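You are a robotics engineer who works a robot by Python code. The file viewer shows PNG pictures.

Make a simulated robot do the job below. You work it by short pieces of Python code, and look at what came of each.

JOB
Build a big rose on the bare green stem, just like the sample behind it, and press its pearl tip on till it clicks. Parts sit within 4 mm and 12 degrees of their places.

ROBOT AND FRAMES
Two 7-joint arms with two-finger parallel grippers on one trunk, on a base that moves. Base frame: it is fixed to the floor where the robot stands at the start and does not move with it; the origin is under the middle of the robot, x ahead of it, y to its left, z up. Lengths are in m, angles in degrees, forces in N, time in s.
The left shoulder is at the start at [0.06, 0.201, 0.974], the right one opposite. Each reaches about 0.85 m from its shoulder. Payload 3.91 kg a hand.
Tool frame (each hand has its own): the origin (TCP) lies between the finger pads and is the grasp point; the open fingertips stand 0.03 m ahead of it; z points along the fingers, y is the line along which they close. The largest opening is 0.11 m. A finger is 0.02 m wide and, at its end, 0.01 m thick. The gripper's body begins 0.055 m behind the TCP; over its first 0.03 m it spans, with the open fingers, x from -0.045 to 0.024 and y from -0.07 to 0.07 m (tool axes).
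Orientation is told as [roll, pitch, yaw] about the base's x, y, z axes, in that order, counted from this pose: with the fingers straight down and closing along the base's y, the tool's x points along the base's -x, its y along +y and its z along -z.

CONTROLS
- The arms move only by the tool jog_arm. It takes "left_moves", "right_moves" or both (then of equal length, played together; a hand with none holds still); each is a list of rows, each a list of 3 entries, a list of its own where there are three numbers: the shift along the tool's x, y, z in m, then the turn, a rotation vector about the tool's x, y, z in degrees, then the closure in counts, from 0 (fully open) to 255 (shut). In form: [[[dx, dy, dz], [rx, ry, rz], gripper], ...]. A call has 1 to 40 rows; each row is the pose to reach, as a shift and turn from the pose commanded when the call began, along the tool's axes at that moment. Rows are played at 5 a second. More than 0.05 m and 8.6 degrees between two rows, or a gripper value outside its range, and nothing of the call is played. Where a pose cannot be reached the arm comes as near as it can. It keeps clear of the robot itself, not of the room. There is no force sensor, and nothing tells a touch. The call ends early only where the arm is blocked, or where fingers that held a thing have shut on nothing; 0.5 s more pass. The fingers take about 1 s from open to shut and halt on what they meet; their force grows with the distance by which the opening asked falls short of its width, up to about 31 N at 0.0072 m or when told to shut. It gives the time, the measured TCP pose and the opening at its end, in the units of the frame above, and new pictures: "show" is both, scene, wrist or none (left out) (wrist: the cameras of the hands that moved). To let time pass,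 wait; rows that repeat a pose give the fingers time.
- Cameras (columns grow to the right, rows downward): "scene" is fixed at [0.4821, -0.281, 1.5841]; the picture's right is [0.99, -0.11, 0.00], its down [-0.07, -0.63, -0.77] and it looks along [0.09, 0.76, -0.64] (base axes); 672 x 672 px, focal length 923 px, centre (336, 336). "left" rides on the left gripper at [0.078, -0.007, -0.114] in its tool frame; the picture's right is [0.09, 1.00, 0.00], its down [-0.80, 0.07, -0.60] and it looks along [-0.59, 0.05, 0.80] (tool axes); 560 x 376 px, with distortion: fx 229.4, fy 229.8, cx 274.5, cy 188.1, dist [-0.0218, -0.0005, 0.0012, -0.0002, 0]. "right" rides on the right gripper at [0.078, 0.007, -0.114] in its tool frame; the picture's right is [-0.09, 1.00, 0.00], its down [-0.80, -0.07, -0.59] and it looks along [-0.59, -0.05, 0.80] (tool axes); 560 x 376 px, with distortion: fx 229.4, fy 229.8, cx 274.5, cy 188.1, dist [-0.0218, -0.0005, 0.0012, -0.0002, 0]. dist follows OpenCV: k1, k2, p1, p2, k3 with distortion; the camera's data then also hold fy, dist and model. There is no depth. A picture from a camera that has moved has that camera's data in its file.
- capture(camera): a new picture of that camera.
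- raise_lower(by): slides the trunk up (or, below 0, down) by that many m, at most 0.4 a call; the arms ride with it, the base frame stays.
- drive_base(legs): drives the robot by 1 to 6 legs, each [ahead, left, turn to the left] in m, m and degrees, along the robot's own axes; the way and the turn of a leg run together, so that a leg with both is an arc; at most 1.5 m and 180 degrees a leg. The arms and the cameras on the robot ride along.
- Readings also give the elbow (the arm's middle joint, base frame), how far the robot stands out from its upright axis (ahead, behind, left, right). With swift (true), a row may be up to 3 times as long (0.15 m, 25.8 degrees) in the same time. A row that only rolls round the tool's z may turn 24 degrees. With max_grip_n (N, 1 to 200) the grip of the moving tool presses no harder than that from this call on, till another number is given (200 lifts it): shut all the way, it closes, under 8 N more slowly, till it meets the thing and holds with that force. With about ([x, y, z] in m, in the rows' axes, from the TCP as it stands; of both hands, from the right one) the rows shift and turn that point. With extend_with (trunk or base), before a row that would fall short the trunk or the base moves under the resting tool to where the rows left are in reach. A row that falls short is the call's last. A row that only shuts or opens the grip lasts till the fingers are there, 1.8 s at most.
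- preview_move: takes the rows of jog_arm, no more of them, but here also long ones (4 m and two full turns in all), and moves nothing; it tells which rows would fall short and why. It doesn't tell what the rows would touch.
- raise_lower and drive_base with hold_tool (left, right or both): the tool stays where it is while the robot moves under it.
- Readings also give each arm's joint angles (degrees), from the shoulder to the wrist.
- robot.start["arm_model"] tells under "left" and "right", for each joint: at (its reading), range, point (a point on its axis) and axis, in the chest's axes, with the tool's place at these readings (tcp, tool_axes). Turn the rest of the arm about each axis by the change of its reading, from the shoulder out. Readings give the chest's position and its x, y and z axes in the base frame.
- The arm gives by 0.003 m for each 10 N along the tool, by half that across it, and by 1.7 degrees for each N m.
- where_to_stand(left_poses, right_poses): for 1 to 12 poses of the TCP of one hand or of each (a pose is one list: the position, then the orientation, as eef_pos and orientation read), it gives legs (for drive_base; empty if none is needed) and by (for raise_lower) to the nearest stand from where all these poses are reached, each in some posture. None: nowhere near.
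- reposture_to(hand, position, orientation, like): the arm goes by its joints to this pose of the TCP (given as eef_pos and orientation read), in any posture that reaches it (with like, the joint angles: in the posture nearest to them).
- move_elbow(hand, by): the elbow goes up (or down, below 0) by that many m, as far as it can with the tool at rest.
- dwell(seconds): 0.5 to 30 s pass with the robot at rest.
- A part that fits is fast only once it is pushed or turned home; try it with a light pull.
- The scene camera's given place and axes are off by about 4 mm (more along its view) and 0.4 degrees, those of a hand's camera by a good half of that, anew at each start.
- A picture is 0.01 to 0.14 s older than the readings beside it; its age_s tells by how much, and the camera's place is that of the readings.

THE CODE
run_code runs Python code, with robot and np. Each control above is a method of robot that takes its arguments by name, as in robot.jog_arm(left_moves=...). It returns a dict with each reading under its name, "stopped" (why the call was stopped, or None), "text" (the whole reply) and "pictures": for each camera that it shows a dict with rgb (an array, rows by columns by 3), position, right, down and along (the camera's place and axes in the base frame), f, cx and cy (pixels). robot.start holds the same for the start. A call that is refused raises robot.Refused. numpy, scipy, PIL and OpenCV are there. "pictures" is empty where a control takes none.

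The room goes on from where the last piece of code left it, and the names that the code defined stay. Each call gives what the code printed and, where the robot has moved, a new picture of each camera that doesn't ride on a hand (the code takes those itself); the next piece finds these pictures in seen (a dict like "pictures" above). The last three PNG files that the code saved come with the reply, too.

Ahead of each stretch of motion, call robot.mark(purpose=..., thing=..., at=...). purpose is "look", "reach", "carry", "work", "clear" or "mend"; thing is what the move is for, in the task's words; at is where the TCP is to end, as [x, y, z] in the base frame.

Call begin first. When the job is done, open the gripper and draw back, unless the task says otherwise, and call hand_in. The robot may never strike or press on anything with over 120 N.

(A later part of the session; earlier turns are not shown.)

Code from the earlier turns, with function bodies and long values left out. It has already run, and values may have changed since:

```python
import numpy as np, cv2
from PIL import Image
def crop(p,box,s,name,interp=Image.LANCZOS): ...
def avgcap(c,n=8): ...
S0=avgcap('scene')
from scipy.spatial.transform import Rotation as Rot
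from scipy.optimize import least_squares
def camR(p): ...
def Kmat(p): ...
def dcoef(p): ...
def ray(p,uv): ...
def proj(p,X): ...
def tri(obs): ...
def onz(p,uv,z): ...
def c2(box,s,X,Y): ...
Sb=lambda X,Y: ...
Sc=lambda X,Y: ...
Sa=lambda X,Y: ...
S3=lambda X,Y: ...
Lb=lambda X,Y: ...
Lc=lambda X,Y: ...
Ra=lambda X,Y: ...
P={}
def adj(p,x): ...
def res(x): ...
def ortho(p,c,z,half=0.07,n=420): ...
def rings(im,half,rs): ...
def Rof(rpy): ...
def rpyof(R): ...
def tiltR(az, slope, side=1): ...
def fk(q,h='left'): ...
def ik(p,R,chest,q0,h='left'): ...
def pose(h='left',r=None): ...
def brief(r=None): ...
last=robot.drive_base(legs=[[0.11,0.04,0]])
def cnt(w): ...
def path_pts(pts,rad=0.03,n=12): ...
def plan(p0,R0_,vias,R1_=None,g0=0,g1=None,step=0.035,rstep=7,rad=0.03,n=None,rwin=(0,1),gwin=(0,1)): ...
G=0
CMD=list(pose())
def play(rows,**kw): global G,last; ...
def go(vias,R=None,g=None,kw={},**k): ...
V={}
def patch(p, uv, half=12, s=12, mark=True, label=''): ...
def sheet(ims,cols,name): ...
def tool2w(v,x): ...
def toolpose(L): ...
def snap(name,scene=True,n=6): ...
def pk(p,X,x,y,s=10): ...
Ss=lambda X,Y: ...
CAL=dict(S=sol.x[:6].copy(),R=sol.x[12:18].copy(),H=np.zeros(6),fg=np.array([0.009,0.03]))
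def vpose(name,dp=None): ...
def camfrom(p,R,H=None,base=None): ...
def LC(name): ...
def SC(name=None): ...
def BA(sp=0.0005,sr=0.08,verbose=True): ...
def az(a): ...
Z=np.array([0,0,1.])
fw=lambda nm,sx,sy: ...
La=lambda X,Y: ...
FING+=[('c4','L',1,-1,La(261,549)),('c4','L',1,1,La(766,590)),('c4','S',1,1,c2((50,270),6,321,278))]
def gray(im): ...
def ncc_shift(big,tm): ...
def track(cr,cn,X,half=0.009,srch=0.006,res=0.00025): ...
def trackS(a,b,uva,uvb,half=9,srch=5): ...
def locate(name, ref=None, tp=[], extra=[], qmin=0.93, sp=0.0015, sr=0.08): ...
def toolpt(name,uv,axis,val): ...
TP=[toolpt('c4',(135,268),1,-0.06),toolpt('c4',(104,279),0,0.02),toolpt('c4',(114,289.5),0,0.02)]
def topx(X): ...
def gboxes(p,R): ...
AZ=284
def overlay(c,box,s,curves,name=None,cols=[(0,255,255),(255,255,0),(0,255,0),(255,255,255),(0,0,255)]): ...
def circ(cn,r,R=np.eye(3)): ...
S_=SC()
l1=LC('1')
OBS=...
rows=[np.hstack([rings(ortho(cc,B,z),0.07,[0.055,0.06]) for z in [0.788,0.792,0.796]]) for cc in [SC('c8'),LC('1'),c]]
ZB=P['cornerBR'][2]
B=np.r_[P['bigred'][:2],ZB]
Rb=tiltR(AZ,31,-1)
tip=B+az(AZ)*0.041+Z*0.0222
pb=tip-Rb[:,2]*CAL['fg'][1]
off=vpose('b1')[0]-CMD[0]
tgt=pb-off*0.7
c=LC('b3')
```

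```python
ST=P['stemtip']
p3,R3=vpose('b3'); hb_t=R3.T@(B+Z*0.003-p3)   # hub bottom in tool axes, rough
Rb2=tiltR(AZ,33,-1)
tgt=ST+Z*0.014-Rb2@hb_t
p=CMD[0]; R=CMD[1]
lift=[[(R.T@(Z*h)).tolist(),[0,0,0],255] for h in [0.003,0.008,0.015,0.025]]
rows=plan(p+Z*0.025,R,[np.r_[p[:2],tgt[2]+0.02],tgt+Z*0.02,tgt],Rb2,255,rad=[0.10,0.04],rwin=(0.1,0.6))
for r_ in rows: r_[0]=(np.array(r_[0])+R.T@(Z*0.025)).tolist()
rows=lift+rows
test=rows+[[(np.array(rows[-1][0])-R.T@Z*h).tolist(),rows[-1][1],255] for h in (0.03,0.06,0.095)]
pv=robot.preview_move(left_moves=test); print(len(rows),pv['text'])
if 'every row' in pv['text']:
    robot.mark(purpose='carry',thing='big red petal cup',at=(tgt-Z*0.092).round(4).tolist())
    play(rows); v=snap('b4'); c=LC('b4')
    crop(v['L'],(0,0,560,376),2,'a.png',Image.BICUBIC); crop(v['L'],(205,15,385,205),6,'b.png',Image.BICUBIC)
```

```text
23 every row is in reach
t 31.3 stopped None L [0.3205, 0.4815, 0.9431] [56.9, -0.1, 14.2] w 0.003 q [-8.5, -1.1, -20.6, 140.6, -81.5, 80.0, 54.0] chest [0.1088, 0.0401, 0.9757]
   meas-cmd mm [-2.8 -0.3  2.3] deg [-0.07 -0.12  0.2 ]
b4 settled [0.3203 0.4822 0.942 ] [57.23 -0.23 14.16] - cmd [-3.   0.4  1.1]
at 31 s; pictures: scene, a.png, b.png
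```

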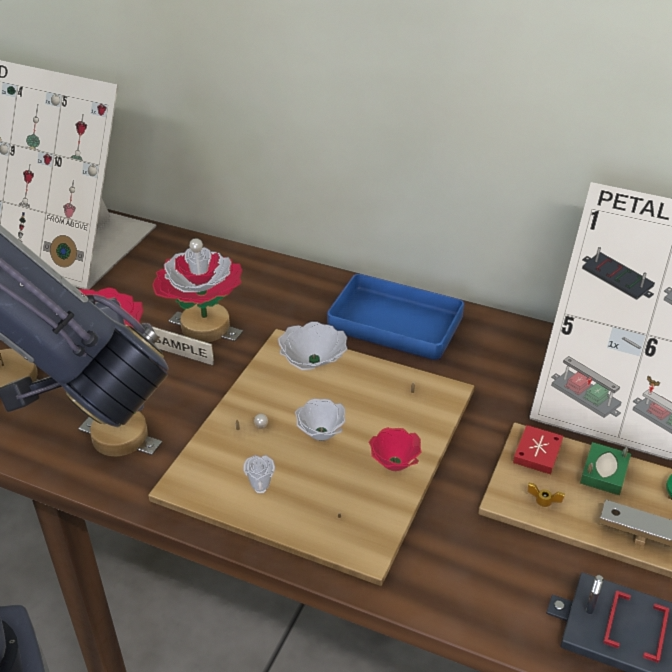

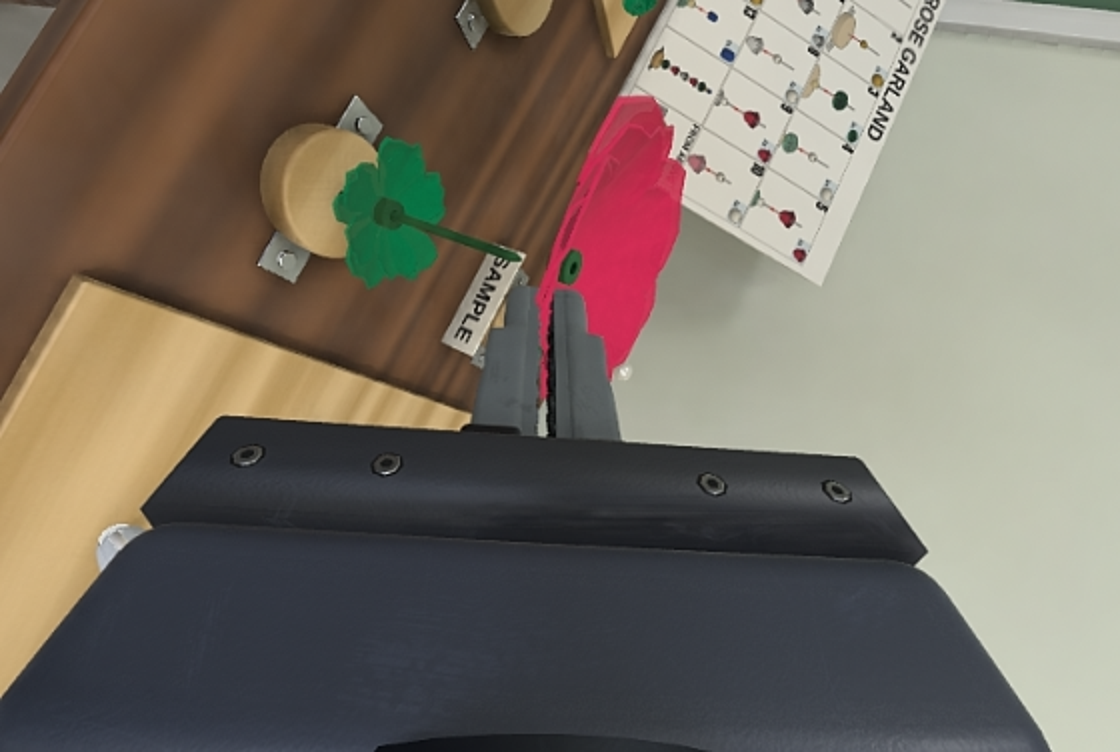

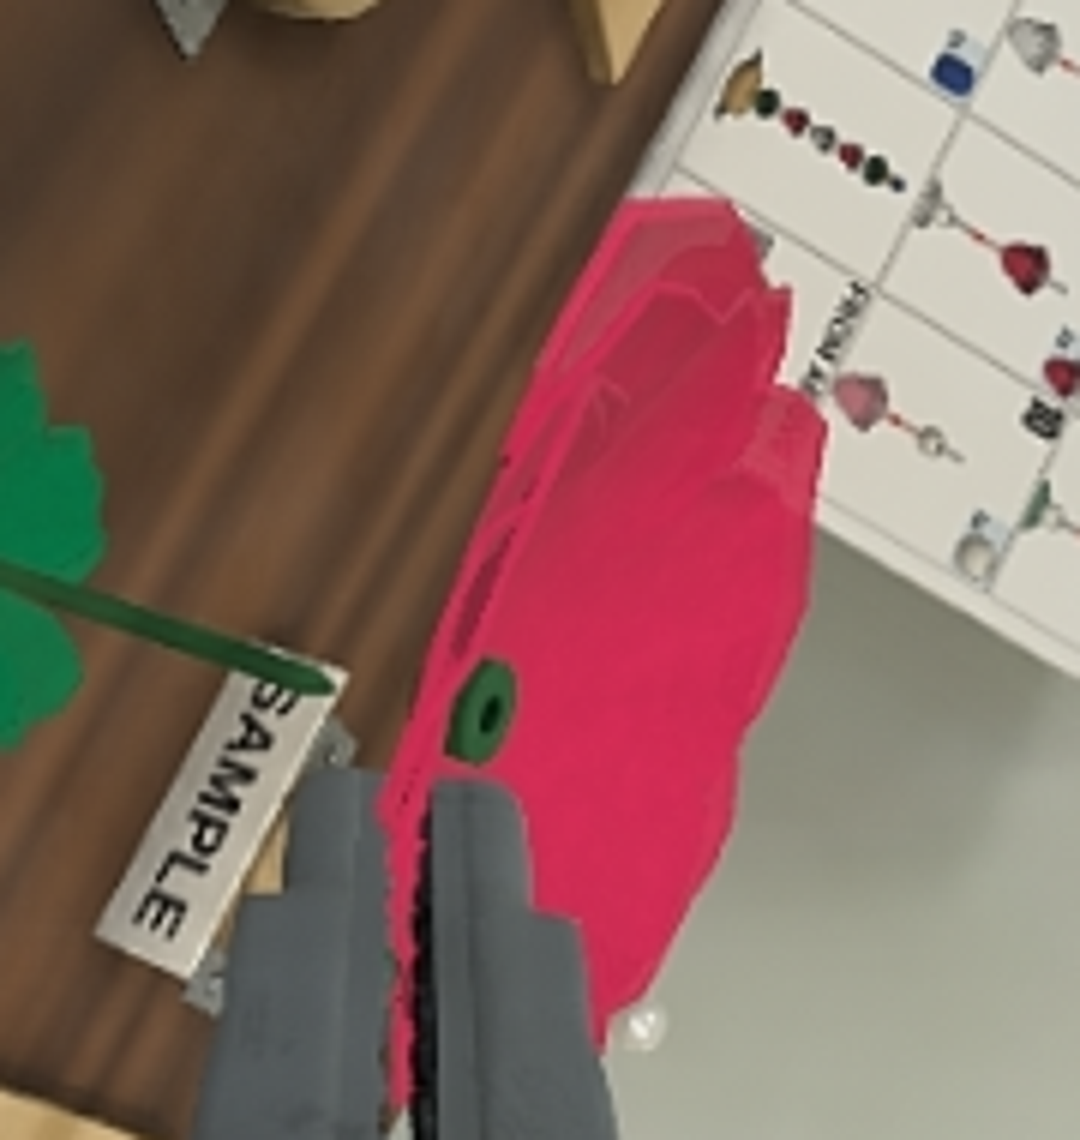

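```python
c=LC('b4'); c2_=LC('b2'); c3_=LC('b3')
ks=['tabA','tabB','tabC','tabD','stemtip','cornerFL','spearl']
Bq=lambda X,Y:c2((205,15),6,X,Y); Bp=lambda X,Y:c2((170,30),5,X,Y)
items=[(k,'b4',proj(c,P[k])[0]) for k in ks]+[('hole','b4',Bq(490,714))]
items+=[('srA','b1',Bp(320,287)),('srA','b2',Bq(85,580)),('srA','b3',Bq(75,583)),('bigpin','b2',Bq(518,724)),
        ('srB','b1',Bp(337,72)),('srB','b2',Bq(103,199)),('srB','b3',Bq(93,204)),('bigpin','b3',Bq(517,726))]
img=lambda w:V[w]['L'] if w in V else S0
sheet([patch(img(w),uv,15,10,label=k+' '+w) for k,w,uv in items],4,'a.png')
Image.fromarray(np.vstack([np.array(crop(V[w]['L'],(0,0,560,230),2.2,'t.png',Image.BICUBIC)) for w in('b2','b3')])).save('b.png')
crop(V['b4']['S'],(70,270,160,340),10,'c.png',Image.BICUBIC)
```

```text
at 31 s; pictures: t.png, b.png, c.png
```

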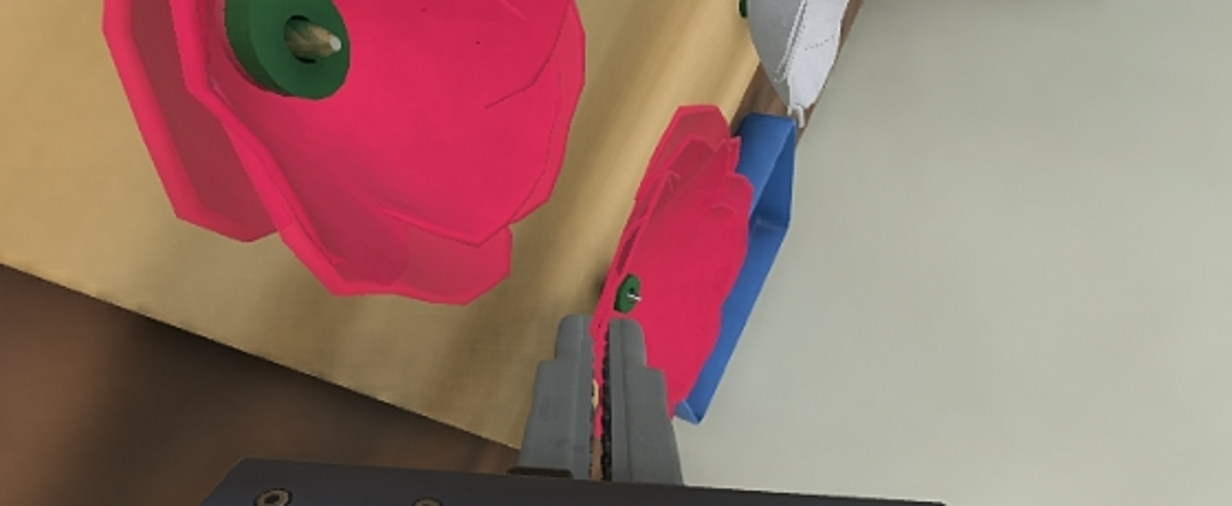

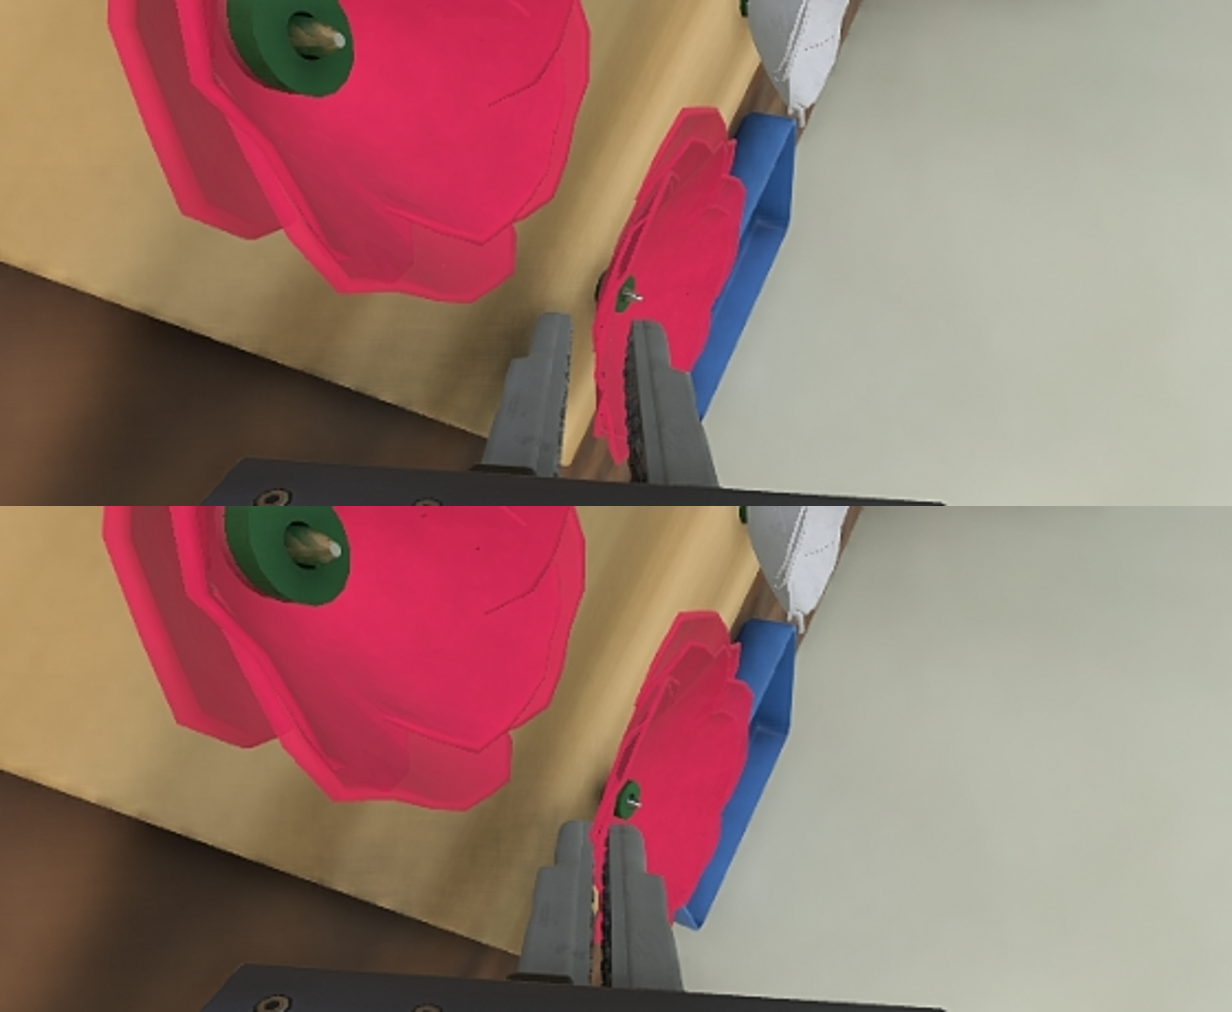

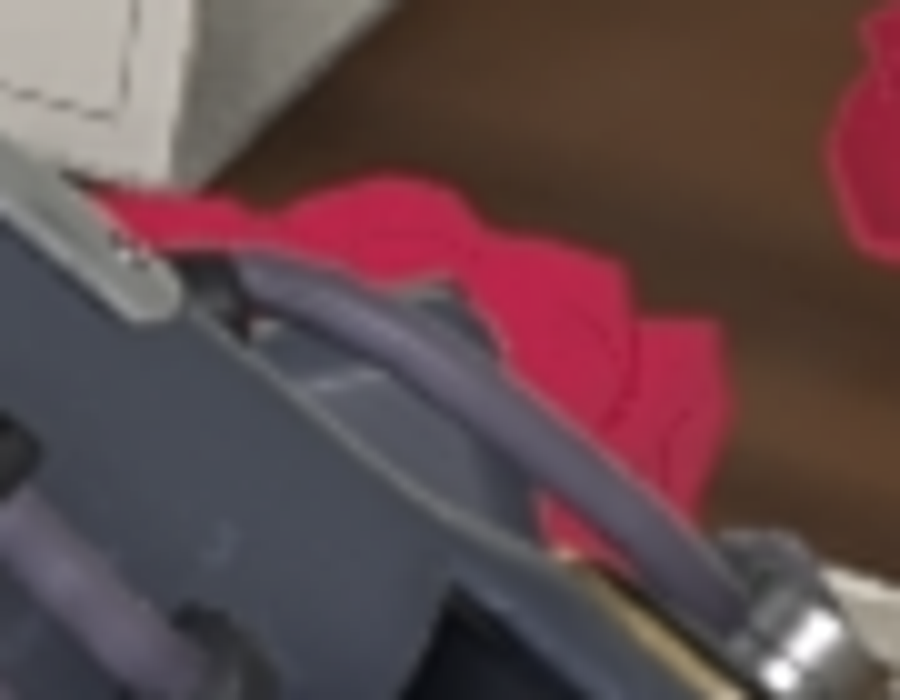

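```python
items+=[('srpin','b1',np.array([388,48])/2),('srpin','b2',np.array([339,41])/2.2),('srpin','b3',np.array([334,44])/2.2),('srpin','S',Sb(1053,405))]
sheet([patch(img(w),uv,15,8,label=k+' '+w) for k,w,uv in items],5,'a.png')
```

```text
at 31 s; pictures: a.png
```

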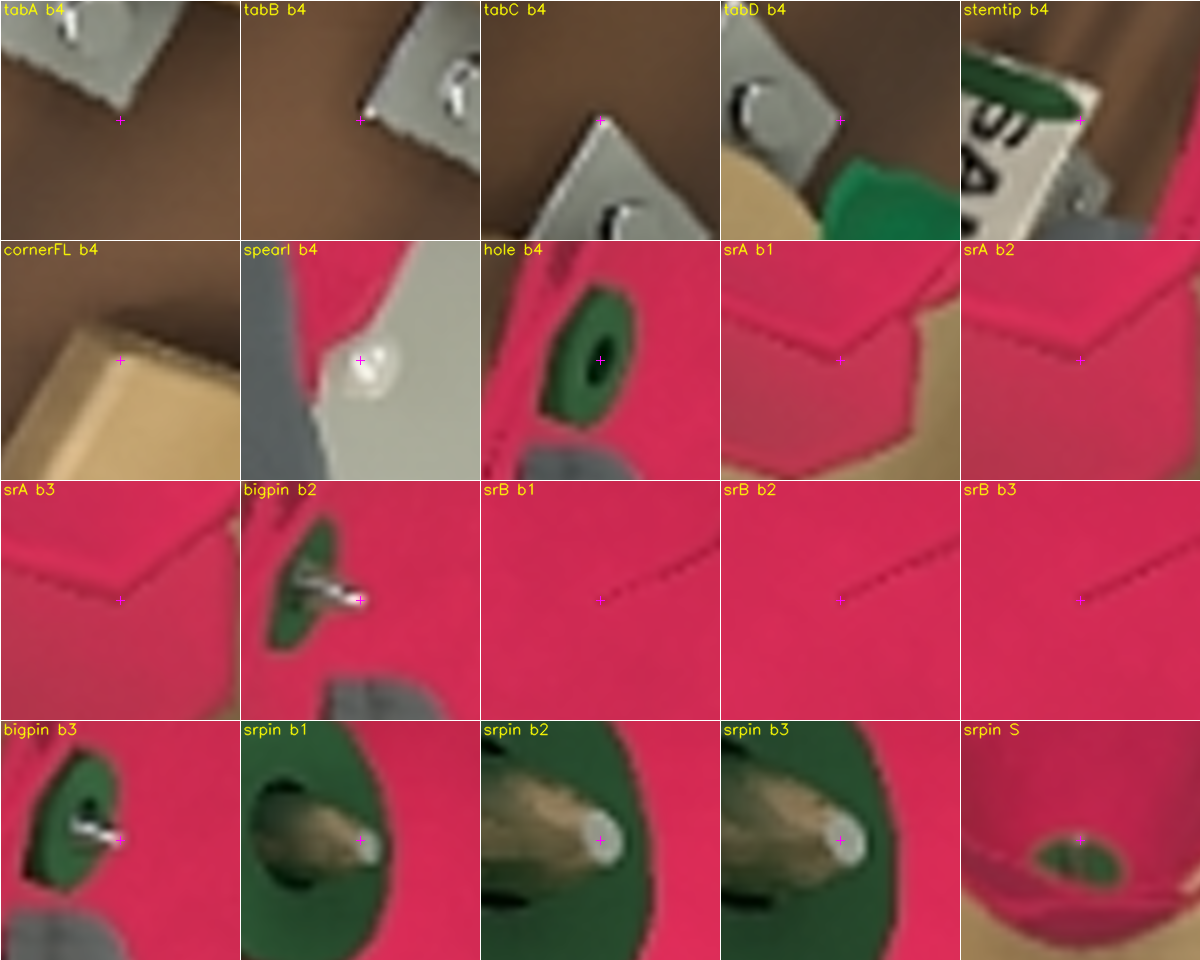

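```python
picks=[(125,114),(362,114),(602,112),(842,121),(1078,110),(115,358),(370,369),(600,360),(837,349),(1080,355),(121,594),(362,599),(602,599),(840,600),(1080,600),(119,839),(368,847),(602,838),(844,840),(1080,838)]
def addpicks(items,picks,s=8,half=15,skip=()):
    out={}
    for (k,w,uv),xy in zip(items,picks):
        if xy is None: continue
        u=np.array(uv)+(np.array(xy)%(2*half*s)-half*s)/s; out[k,w]=u
        if k not in skip: OBS.append((k,w,u))
    for k in set(o[0] for o in OBS):
        if k not in P: P[k]=tri([(SC() if w=='S' else LC(w),uv) for kk,w,uv in OBS if kk==k])[0]
    return out
U=addpicks(items,picks,skip=('hole','srB'))
OBS+=[('smallred','b2',np.array([305,35.5])/2.2),('smallred','b3',np.array([301,39])/2.2),('cornerBR','b2',np.array([571,468])/2.2)]
BA(sp=0.001,sr=0.1)
def ray_to_vertical(c,uv,xy):
    o,d=ray(c,uv); t=np.dot(xy[:2]-o[:2],d[:2])/np.dot(d[:2],d[:2]); return o+t*d
H3=ray_to_vertical(LC('b3'),U['hole','b4'],(P['bigpin']+P['bigred'])/2); print('hole at grasp rel',(H3-P['bigred'])*1000)
p3,R3=vpose('b3'); ht=R3.T@(H3-p3); p4,R4=vpose('b4'); H4=p4+R4@ht; print(ht,'hole-stem',(H4-P['stemtip'])*1000)
p2,R2=vpose('b2'); print('in b2',R2.T@(P['bigred']-p2))
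```

```text
0 rms 0.21 []
1 rms 0.17 []
b1 rms 0.14 []
b2 rms 0.21 []
b3 rms 0.11 []
b4 rms 0.23 []
c1 rms 0.16 []
c2 rms 0.1 []
c4 rms 0.29 [('cornerFL', array([-0.9, -0. ]))]
S rms 0.24 []
R rms 0.18 []
cost 40.47882759793126
{'S': array([-3.7, -6.8, -3.1, -0.5,  0.6, -7.3]), 'R': array([ 1.3,  4.5, -2.2, -4.3,  0.3,  0.4]), 'H': array([-1.6,  1.8,  2. , -1.6,  2.1, -0.2]), 'fg': array([ 9.8, 27.1])}
{'0': array([ 0. ,  1.2,  0.1,  1. , -0.2,  0.1]), '1': array([ 0.1, -0.1,  0.2,  0.1, -0.4, -0.4]), 'b1': array([-1.2, -0.3, -0.8,  0. , -0.1,  0.5]), 'b2': array([ 0.3, -0. ,  1.2, -0.2, -0.3,  0.4]), 'b3': array([ 0.5,  0.2, -0.5,  0.1,  0.4, -0.3]), 'b4': array([ 0.6,  0.3, -0.3, -0.9,  0.4,  0.1]), 'c1': array([-0.2, -0.1, -0.2, -0.4, -0.2,  1.2]), 'c2': array([ 0.1, -0.5,  0.1, -0. , -0. , -1. ]), 'c4': array([-0.7, -0.5,  1.4, -0. ,  0.1,  0.6])}
bigpin [0.6821 0.5665 0.7777]
bigred [0.6819 0.5656 0.7708]
budhole [0.4773 0.4255 0.8074]
calyxhole [0.5406 0.3876 0.7704]
collar [0.3087 0.543  0.8009]
cornerBL [0.5162 0.7156 0.762 ]
cornerBR [0.7645 0.5679 0.7627]
cornerFL [0.3488 0.4326 0.7619]
cornerFR [0.5962 0.2869 0.762 ]
h4 [0.3387 0.5502 0.9212]
midwhite [0.5618 0.638  0.7701]
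pearl [0.4843 0.5288 0.7701]
pinbase [0.4556 0.5261 0.7616]
smallred [0.6374 0.4415 0.7704]
spearl [0.4173 0.7443 0.8927]
srA [0.6596 0.4516 0.7978]
srpin [0.6375 0.4416 0.7778]
stemtip [0.3087 0.5429 0.8895]
tabA [0.3614 0.5262 0.7527]
tabB [0.3491 0.5056 0.7527]
tabC [0.2567 0.5609 0.7527]
tabD [0.2687 0.5811 0.7528]
hole at grasp rel [-0.257   0.5324  2.9129]
[0.0004 0.0118 0.0679] hole-stem [-3.6821  1.0268 25.2573]
in b2 [0.0007 0.0095 0.0685]
at 31 s; pictures: none, as the robot has not moved
```

```python
VS=[((697,89),(632,205),(668,575),(622,200)),((772,88),(725,204),(635,500),(727,197)),((820,155),(780,290),(632,415),(791,286)),((848,262),(805,430),(678,328),(826,425)),((781,490),(708,755),(882,290),(738,752))]
MX=[];MU=[]
for a,b,s,h in VS:
    X,e=tri([(LC('b1'),Bp(*a)),(LC('b2'),Bq(*b)),(SC(),Sc(*s))]); o,d=ray(LC('b2'),Bq(*b)); X=o+d*np.dot(X-o,d); MX.append(X-P['bigred']); MU.append(Bq(*h)); print((X-P['bigred'])*1000,e)
MX.append(np.zeros(3)); MU.append(U['hole','b4']); MX=np.array(MX); MU=np.array(MU)
def f(x):
    X=H4+x[:3]+MX@Rot.from_rotvec(x[3:]).as_matrix().T
    return np.r_[(proj(LC('b4'),X)-MU).ravel()/0.3,x[:3]/0.001]
s=least_squares(f,np.zeros(6),x_scale=0.001); print(s.x[:3]*1000,np.degrees(s.x[3:]),s.fun.round(1))
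Rc=Rot.from_rotvec(s.x[3:]).as_matrix()
# rim outline from the first scene picture, carried over
rimS=[(1000,290),(1040,302),(1095,320),(1107,352),(1157,352),(1187,400),(1190,460),(1205,492)]
for z in (0.791,0.795):
    X=np.array([onz(SC(),Sc(*u),z) for u in rimS]); print(z,((proj(SC(),H4+(X-P['bigred'])@Rc.T)-[70,270])*10).round().tolist())
```

```text
[-58.5028 -27.2945  17.1557] [array([ 0.1, -0. ]), array([-0.2, -0.2]), array([ 0.1, -0.1])]
[-63.2687  -7.7441  19.8279] [array([-0. ,  0.7]), array([0.3, 0.1]), array([-0.4,  0.3])]
[-59.4029  19.2913  20.3991] [array([ 0.1, -0.2]), array([-0.1,  0.1]), array([ 0.1, -0.1])]
[-45.2619  44.2534  22.2561] [array([-0.2, -0.9]), array([0. , 0.2]), array([ 0.4, -0.3])]
[ 5.7162 53.365  19.7479] [array([-0.4, -0.6]), array([ 0.9, -1.9]), array([ 1.9, -0.2])]
[-0.211   0.1156 -0.0551] [ 0.7566 -2.2811  0.9919] [ 0.9  0.8 -1.3  0.3  0.2 -1.6  0.2 -0.4 -0.4  1.9  0.2 -0.9 -0.2  0.1 -0.1]
0.791 [[473.0, 206.0], [540.0, 225.0], [631.0, 253.0], [632.0, 310.0], [726.0, 306.0], [750.0, 390.0], [715.0, 499.0], [721.0, 556.0]]
0.795 [[454.0, 204.0], [521.0, 223.0], [613.0, 251.0], [613.0, 308.0], [708.0, 304.0], [731.0, 388.0], [696.0, 497.0], [702.0, 554.0]]
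at 31 s; pictures: none, as the robot has not moved
```

```python
def aim(name,t,X,dR=np.eye(3)):
    # command that brings tool point t to world point X, with extra world rotation dR
    p,R=vpose(name); Rn=dR@R; pn=X-Rn@t; return CMD[0]+(pn-p),dR@CMD[1]
dR=Rot.from_rotvec([-0.3,2.2,-0.8],degrees=True).as_matrix()
pn,Rn=aim('b4',ht,P['stemtip']+Z*(0.0086+0.003),dR)
go([pn],Rn,step=0.006)
v=snap('b5')
LM=[('b4',P[k]) for k in ['tabA','tabB','tabC','cornerFL']]+[('b4',onz(LC('b4'),np.array(uv)/2,0.754)) for uv in [(286,259),(364,126),(470,18)]]
p,R=locate('b5'); c=LC('b5'); H5=p+R@ht; print((H5-P['stemtip'])*1000)
overlay(c,(225,95,325,165),11,[circ(H5,0.007),P['stemtip'][None],np.array([H5,H5-Z*0.05])],'c.png');
```

```text
t 32.6 stopped None L [0.3256, 0.4808, 0.9281] [57.1, 1.9, 13.1] w 0.003 q [-7.7, 3.4, -21.3, 140.6, -82.3, 77.6, 55.6] chest [0.1088, 0.0401, 0.9757]
   meas-cmd mm [-1.5  0.1  1.2] deg [-0.05 -0.33 -0.1 ]
b5 settled [0.325  0.4809 0.9277] [57.46  1.89 13.24] - cmd [-2.1  0.2  0.8]
b5 n 4 0 d [ 1.15  0.35 -0.52  0.16  0.34 -0.78] sd [0.29 0.27 0.46] rms 0.54 true-cmd [-1.   0.6  0.2]
[ 1.7059 -0.0553 11.0384]
at 33 s; pictures: scene, c.png
```

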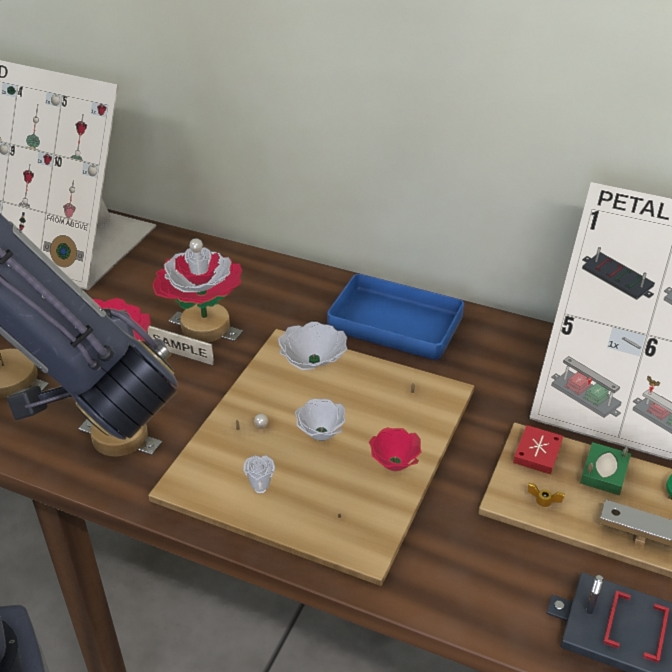

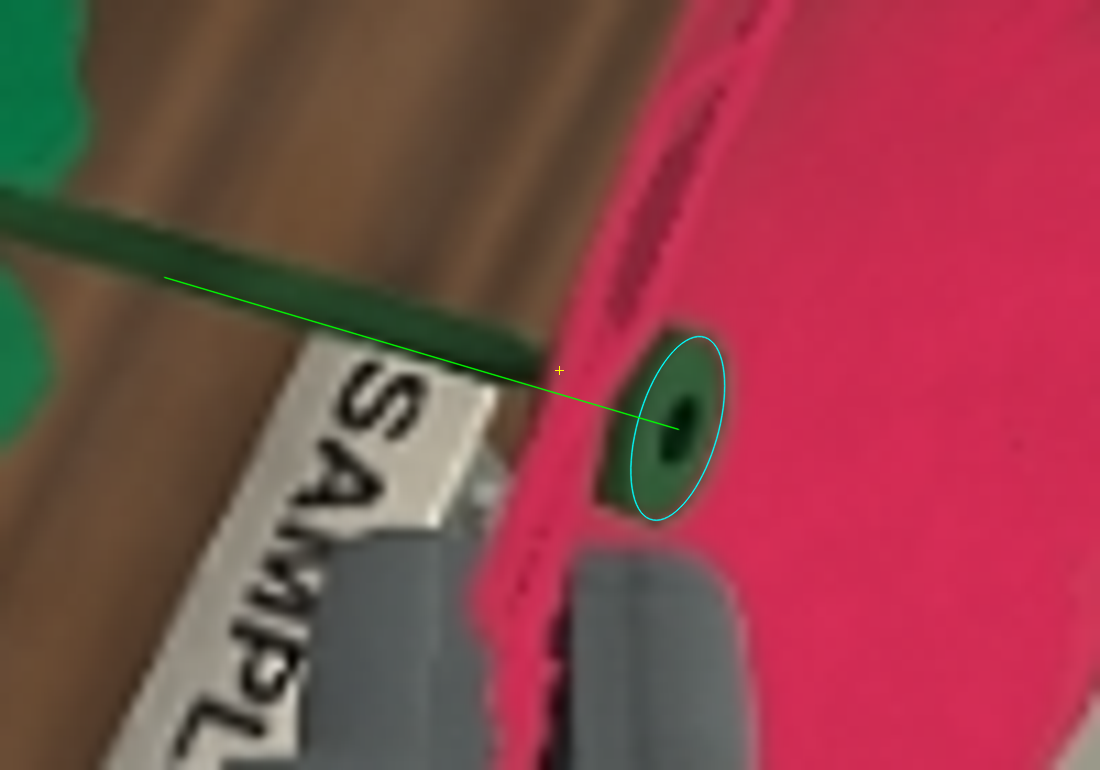

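```python
p=CMD[0]+[-0.0015,0.0001,0]
go([p-Z*0.001,p-Z*0.016],step=0.004,rad=0.001)
v=snap('b6'); p,R=locate('b6'); c=LC('b6'); H6=p+R@ht; print((H6-P['stemtip'])*1000)
overlay(c,(225,95,325,165),11,[circ(H6,0.007),P['stemtip'][None],np.array([H6-Z*0.01,H6-Z*0.05])],'c.png');
```

```text
t 34.2 stopped None L [0.3236, 0.4793, 0.9121] [57.1, 1.9, 13.2] w 0.003 q [-6.4, 7.0, -22.1, 141.6, -84.1, 74.9, 59.8] chest [0.1089, 0.0401, 0.9757]
   meas-cmd mm [-2.  -1.5  1.2] deg [-0.05 -0.33  0.  ]
b6 settled [0.3247 0.4815 0.9111] [57.43  2.   13.11] - cmd [-1.   0.7  0.2]
b6 n 4 0 d [ 0.2   0.21  0.56 -0.41 -0.02  1.49] sd [0.28 0.28 0.42] rms 0.57 true-cmd [-0.8  0.9  0.7]
[ 0.3713  0.2978 -4.5424]
at 34 s; pictures: scene, c.png
```

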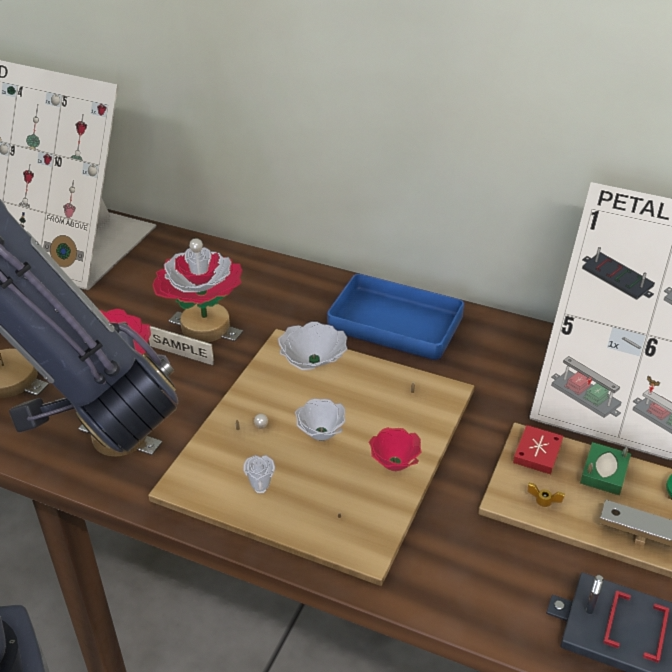

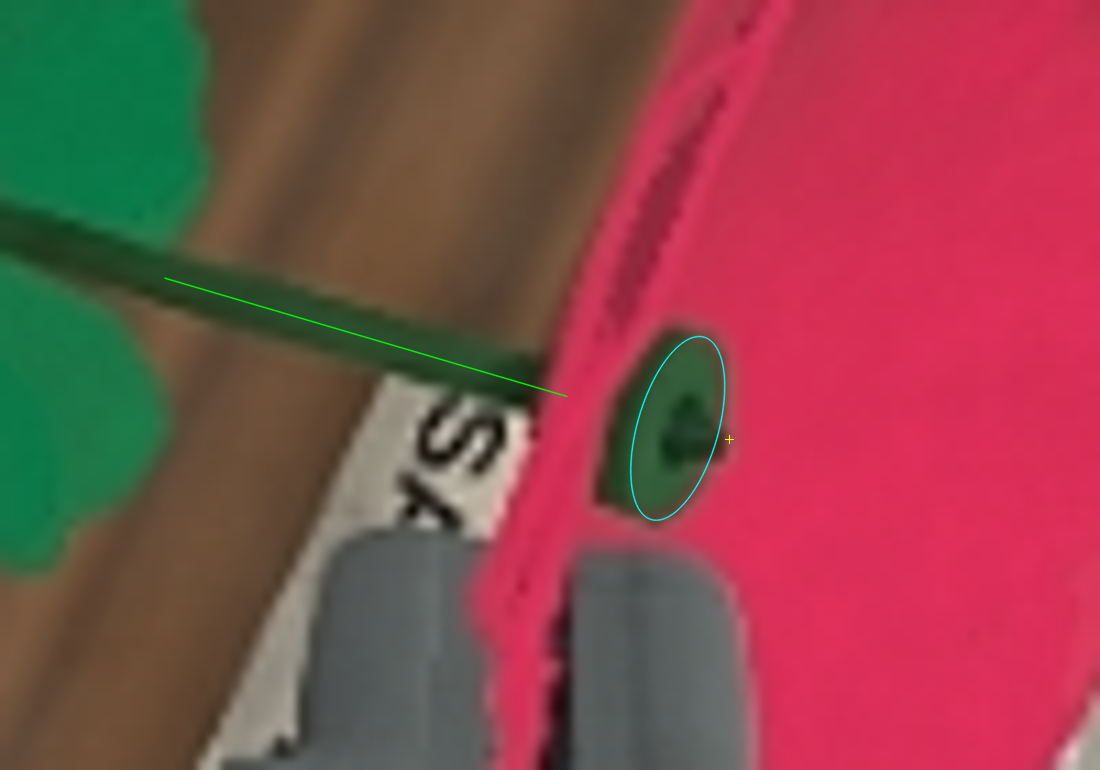

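```python
rows=plan(*CMD,[CMD[0]-Z*0.066],g0=255,step=0.014); pv=robot.preview_move(left_moves=rows); print(pv['text'])
if 'every row' in pv['text']:
    play(rows); v=snap('b7'); p,R=locate('b7'); c=LC('b7'); H7=p+R@ht; print(H7,(H7-P['stemtip'])*1000)
    ims=[overlay(c,(170,30,370,210),4,[circ(H7,0.007)])]
    if not last['stopped']:
        robot.mark(purpose='clear',thing='big red petal cup',at=(CMD[0]-CMD[1][:,2]*0.035).round(4).tolist())
        play([[[0,0,0],[0,0,0],int(cnt(0.017))]]); v=snap('b8'); locate('b8')
        ims.append(overlay(LC('b8'),(170,30,370,210),4,[circ(H7,0.007)]))
    sheet(ims,2,'c.png')
```

```text
every row is in reach
t 35.9 stopped None L [0.323, 0.4799, 0.8456] [57.1, 2.1, 13.0] w 0.003 q [-0.7, 24.7, -23.6, 142.6, -92.8, 65.6, 78.4] chest [0.1092, 0.0401, 0.9757]
   meas-cmd mm [-2.6 -0.9  0.7] deg [-0.1  -0.13 -0.2 ]
b7 settled [0.324  0.4808 0.8463] [57.29  2.07 13.08] - cmd [-1.6 -0.   1.4]
b7 n 4 0 d [ 0.59  0.91 -0.46 -1.06  0.47  1.9 ] sd [0.25 0.28 0.36] rms 1.15 true-cmd [-1.1  0.9  1. ]
[0.3088 0.5432 0.819 ] [  0.0554   0.2242 -70.5023]
t 36.7 stopped None L [0.3235, 0.4799, 0.8458] [57.1, 2.1, 13.1] w 0.0168 q [-0.7, 24.7, -23.6, 142.5, -92.6, 65.6, 78.2] chest [0.1091, 0.04, 0.9757]
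   meas-cmd mm [-2.1 -0.9  0.9] deg [-0.1  -0.13 -0.1 ]
b8 settled [0.3238 0.4807 0.8461] [57.23  2.2  13.08] - cmd [-1.9 -0.1  1.2]
b8 n 4 0 d [ 1.61  1.22 -0.45 -1.15  0.37  2.35] sd [0.26 0.3  0.36] rms 1.06 true-cmd [-0.3  1.1  0.8]
at 37 s; pictures: scene, c.png
```

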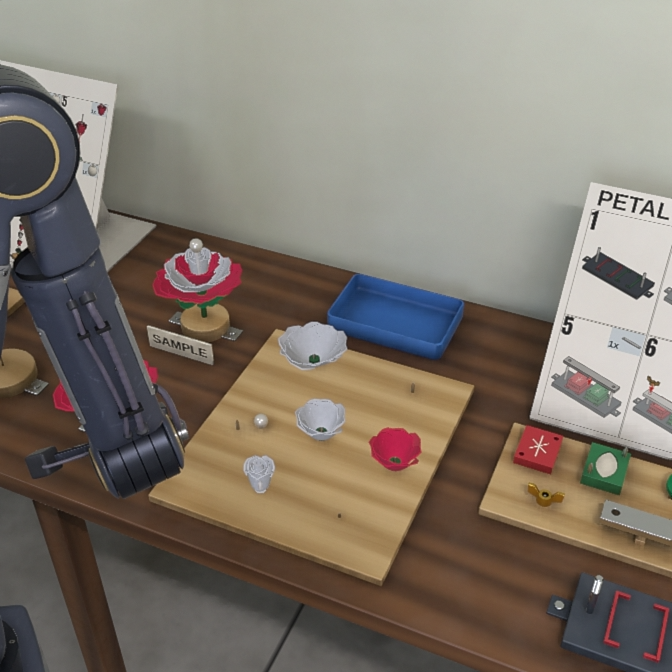

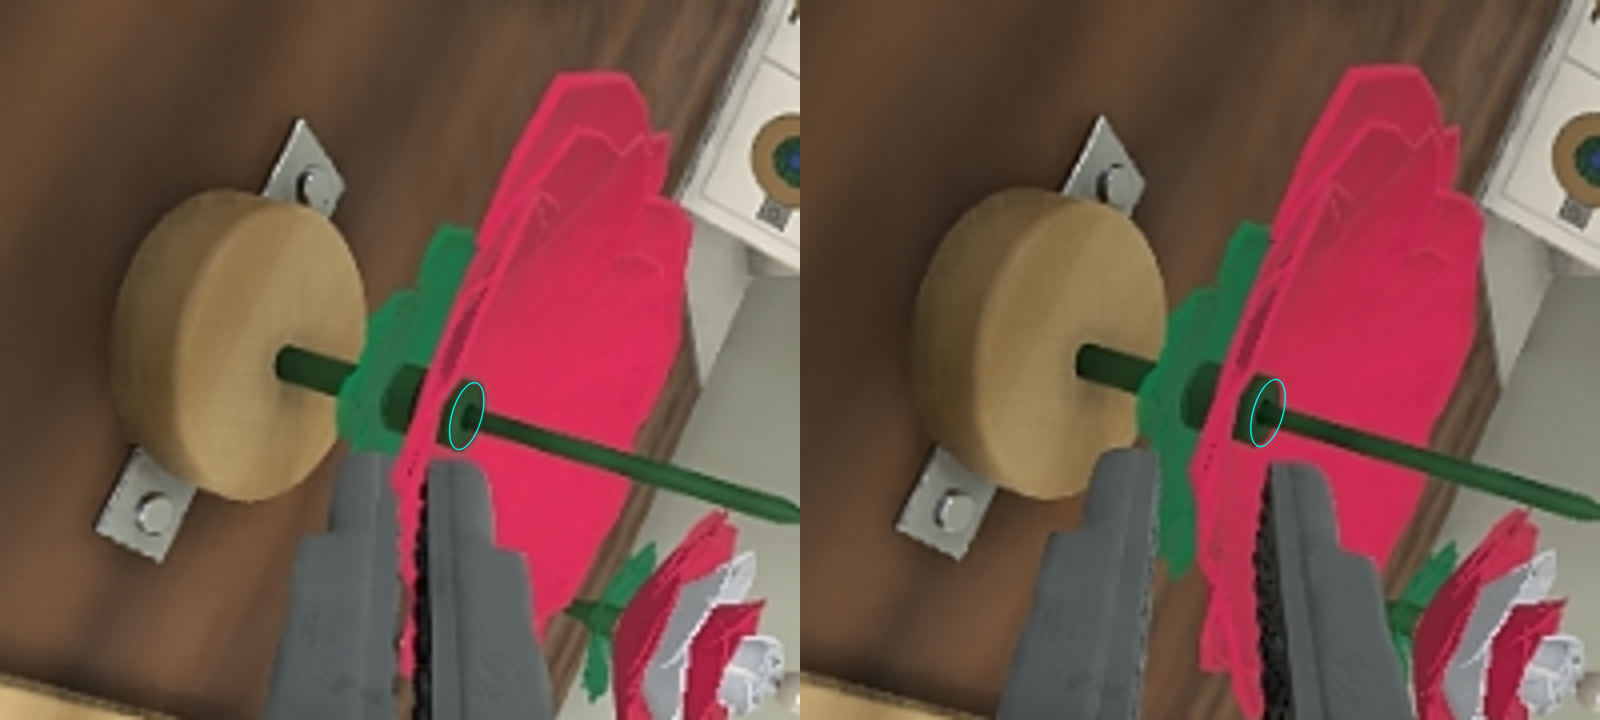

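```python
crop(V['b8']['L'],(290,140,400,230),10,'c.png',Image.BICUBIC)
RV=Rof([0,0,40]); p,R=CMD
tgt=np.r_[P['midwhite'][:2],0.855]
a=p-R[:,2]*0.045
rows=plan(p,R,[a,[0.44,0.51,0.915],tgt+Z*0.05,tgt],RV,G,cnt(0.106),rad=[0.015,0.06,0.04],rwin=(0.13,0.88),gwin=(0.3,0.7),step=0.03)
pv=robot.preview_move(left_moves=rows); print(len(rows),pv['text'])
if 'every row' in pv['text']:
    robot.mark(purpose='reach',thing='larger white petal cup',at=[*tgt[:2].round(4).tolist(),0.813])
    play(rows); v=snap('m1'); c=LC('m1')
    crop(v['L'],(0,0,560,376),2,'a.png',Image.BICUBIC)
    ks=['midwhite','cornerBL','pearl','pinbase','bigpin','srpin','spearl','cornerBR']
    items=[(k,'m1',proj(c,P[k])[0]) for k in ks]
    sheet([patch(img(w),uv,15,8,label=k+' '+w) for k,w,uv in items],4,'b.png')
```

```text
17 every row is in reach
t 40.5 stopped None L [0.5595, 0.6388, 0.856] [-0.2, 0.1, 39.7] w 0.1059 q [34.4, 38.9, -13.3, 60.2, -6.3, 67.8, -2.5] chest [0.11, 0.0403, 0.9746]
   meas-cmd mm [-2.3  0.8  1. ] deg [-0.22 -0.05 -0.3 ]
m1 settled [0.5585 0.6379 0.8544] [ 0.03  0.26 39.73] - cmd [-3.2 -0.1 -0.6]
at 41 s; pictures: scene, c.png, a.png, b.png
```

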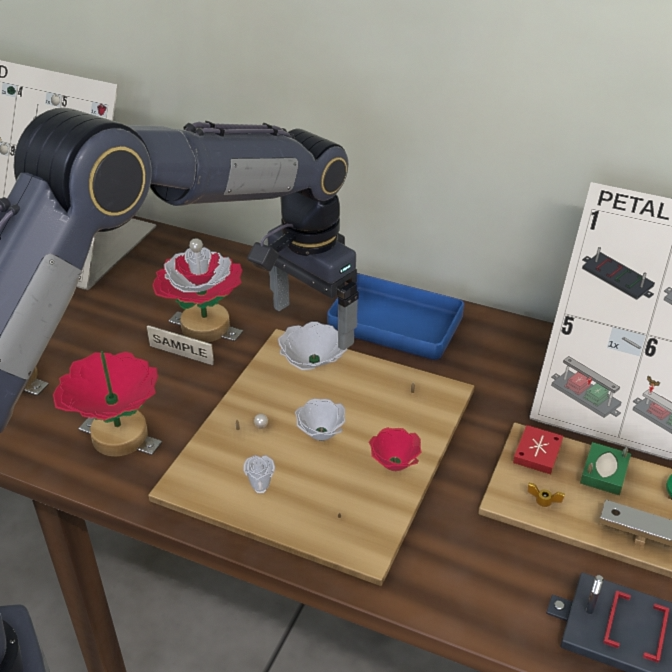

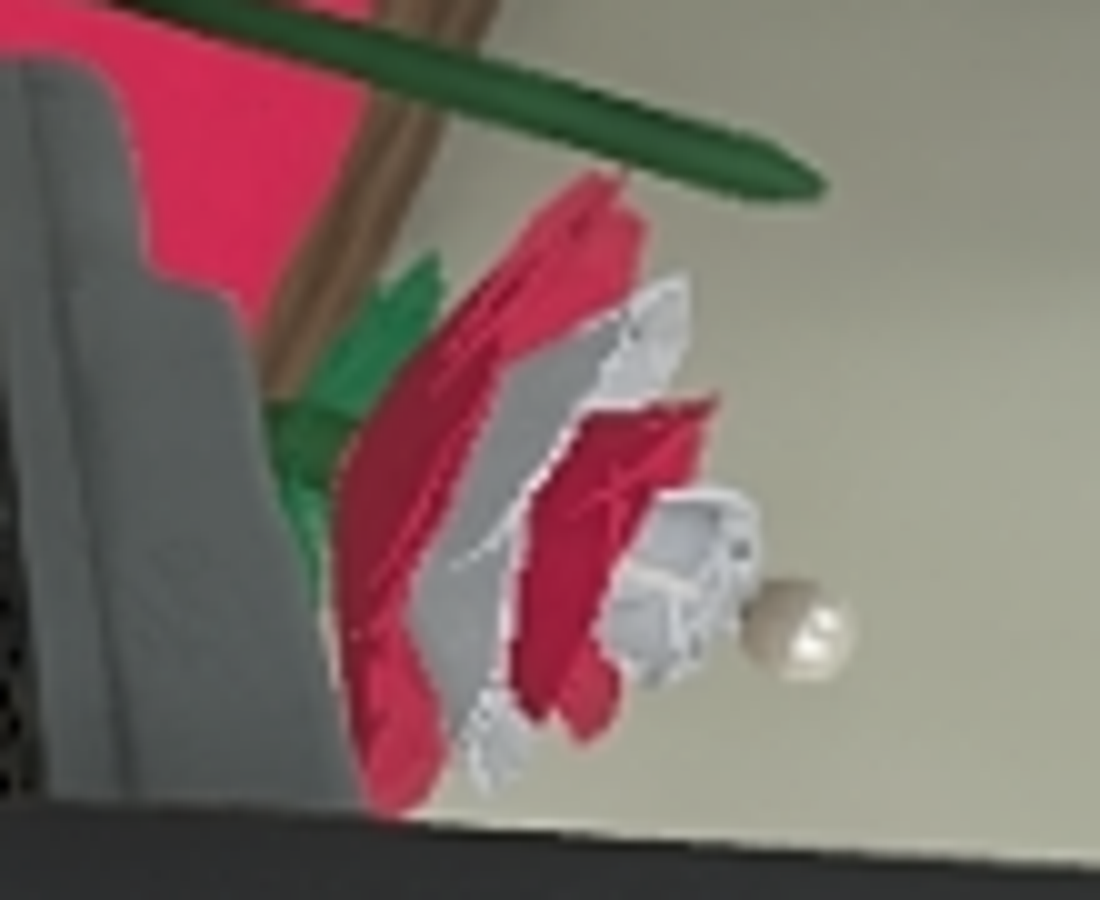

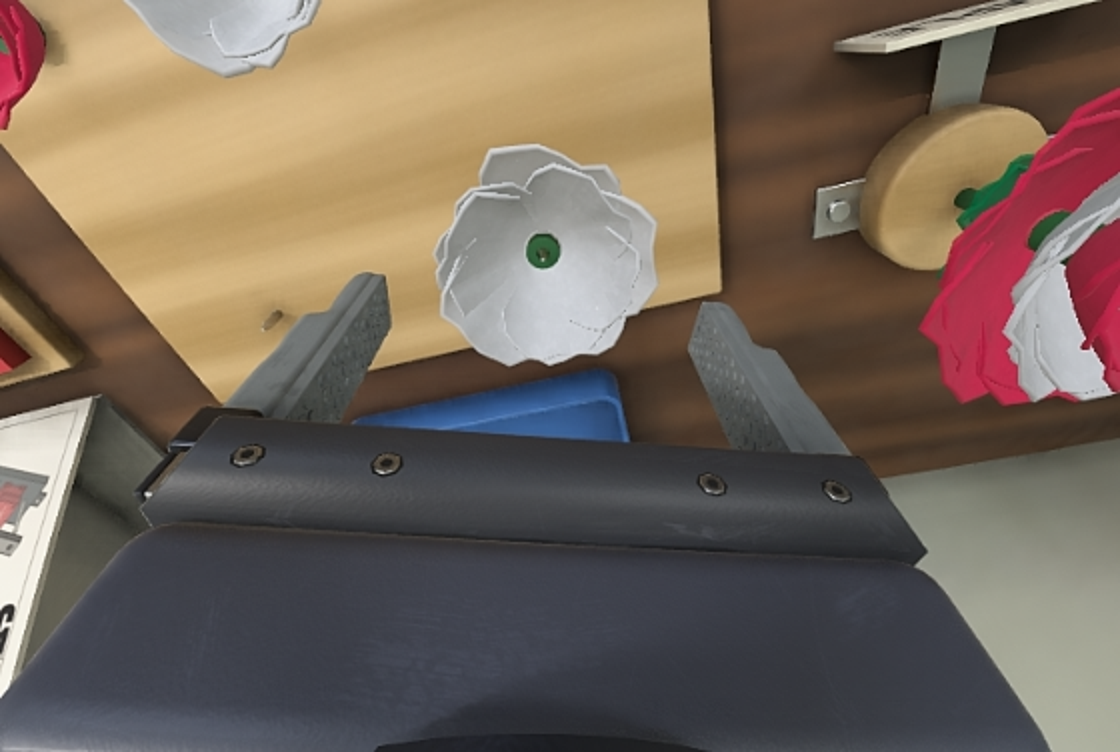

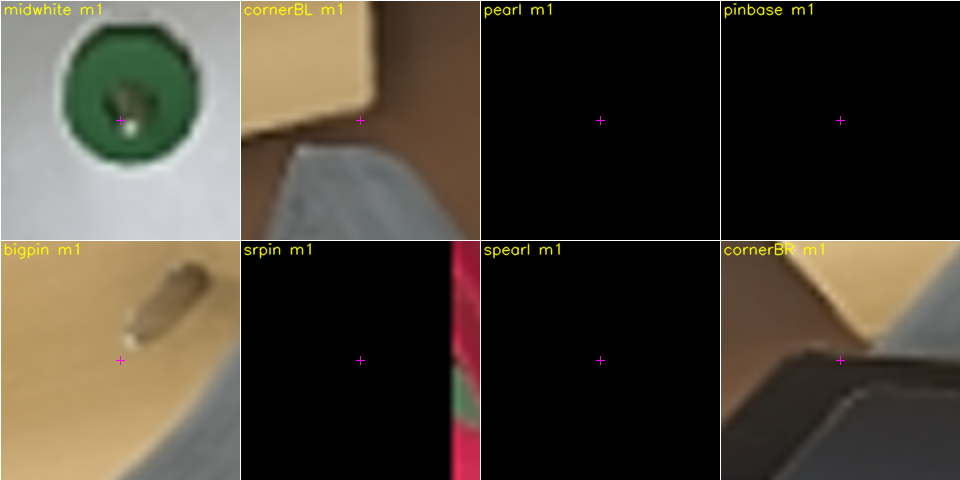

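```python
addpicks(items,[(130,103),(377,106),None,None,(129,341),None,None,None])
FING+=[('m1','L',1,1,items[1][2]+(np.array([298,145])%240-120)/8)]
OBS.append(('spearl','b8',c2((290,140),10,805,630))); OBS.append(('stemtip','b8',c2((290,140),10,826,187)))
for k,xy in dict(tabA=(961,562),tabB=(895,526),tabC=(1102,115),tabD=(1146,185)).items(): OBS.append((k,'b8',c2((170,30),4,xy[0]-800,xy[1])))
BA(sp=0.001,sr=0.1,verbose=False); print(P['midwhite'],P['stemtip'],P['spearl'],P['cornerBL'],CAL['fg'],vpose('m1')[0]-CMD[0])
pn,_=aim('m1',np.zeros(3),np.r_[P['midwhite'][:2],P['cornerBL'][2]+0.0242+CAL['fg'][1]])
go([pn+Z*0.02,pn],step=0.014,rad=0.015)
v=snap('m2')
LM=[('m1',P['cornerBL']),('m1',P['midwhite']),('m1',onz(LC('m1'),np.array([838,211])/2,0.755)),('m1',onz(LC('m1'),np.array([817,189])/2,0.7527)),('m1',onz(LC('m1'),np.array([813,238])/2,0.7527))]
locate('m2','m1',TP,qmin=0.9); c=LC('m2')
overlay(c,(150,40,410,230),4,[circ(P['midwhite'],0.007),circ(P['midwhite']+Z*0.0255,0.044)],'a.png'); crop(v['S'],(240,270,400,400),6,'b.png',Image.BICUBIC)
print(vpose('m2')[0]-P['midwhite'])
```

```text
[0.5614 0.6376 0.7703] [0.3084 0.5427 0.8897] [0.417  0.7454 0.8916] [0.5157 0.7156 0.7618] [0.0097 0.0271] [-0.0013  0.     -0.0003]
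t 41.7 stopped None L [0.5611, 0.6363, 0.8143] [-0.1, 0.1, 39.7] w 0.1059 q [35.6, 42.4, -13.2, 61.6, -5.9, 62.7, -2.6] chest [0.11, 0.0403, 0.9746]
   meas-cmd mm [-1.7 -1.2  0.9] deg [-0.14  0.01 -0.3 ]
m2 settled [0.561  0.6392 0.8122] [ 0.08  0.1  39.71] - cmd [-1.7  1.6 -1.2]
m2 n 3 2 d [ 1.01 -1.11  0.8  -0.04  0.38  0.45] sd [0.1  0.2  0.27] rms 0.57 true-cmd [-0.7  0.5 -0.4]
[0.0006 0.0005 0.0427]
at 42 s; pictures: scene, a.png, b.png
```

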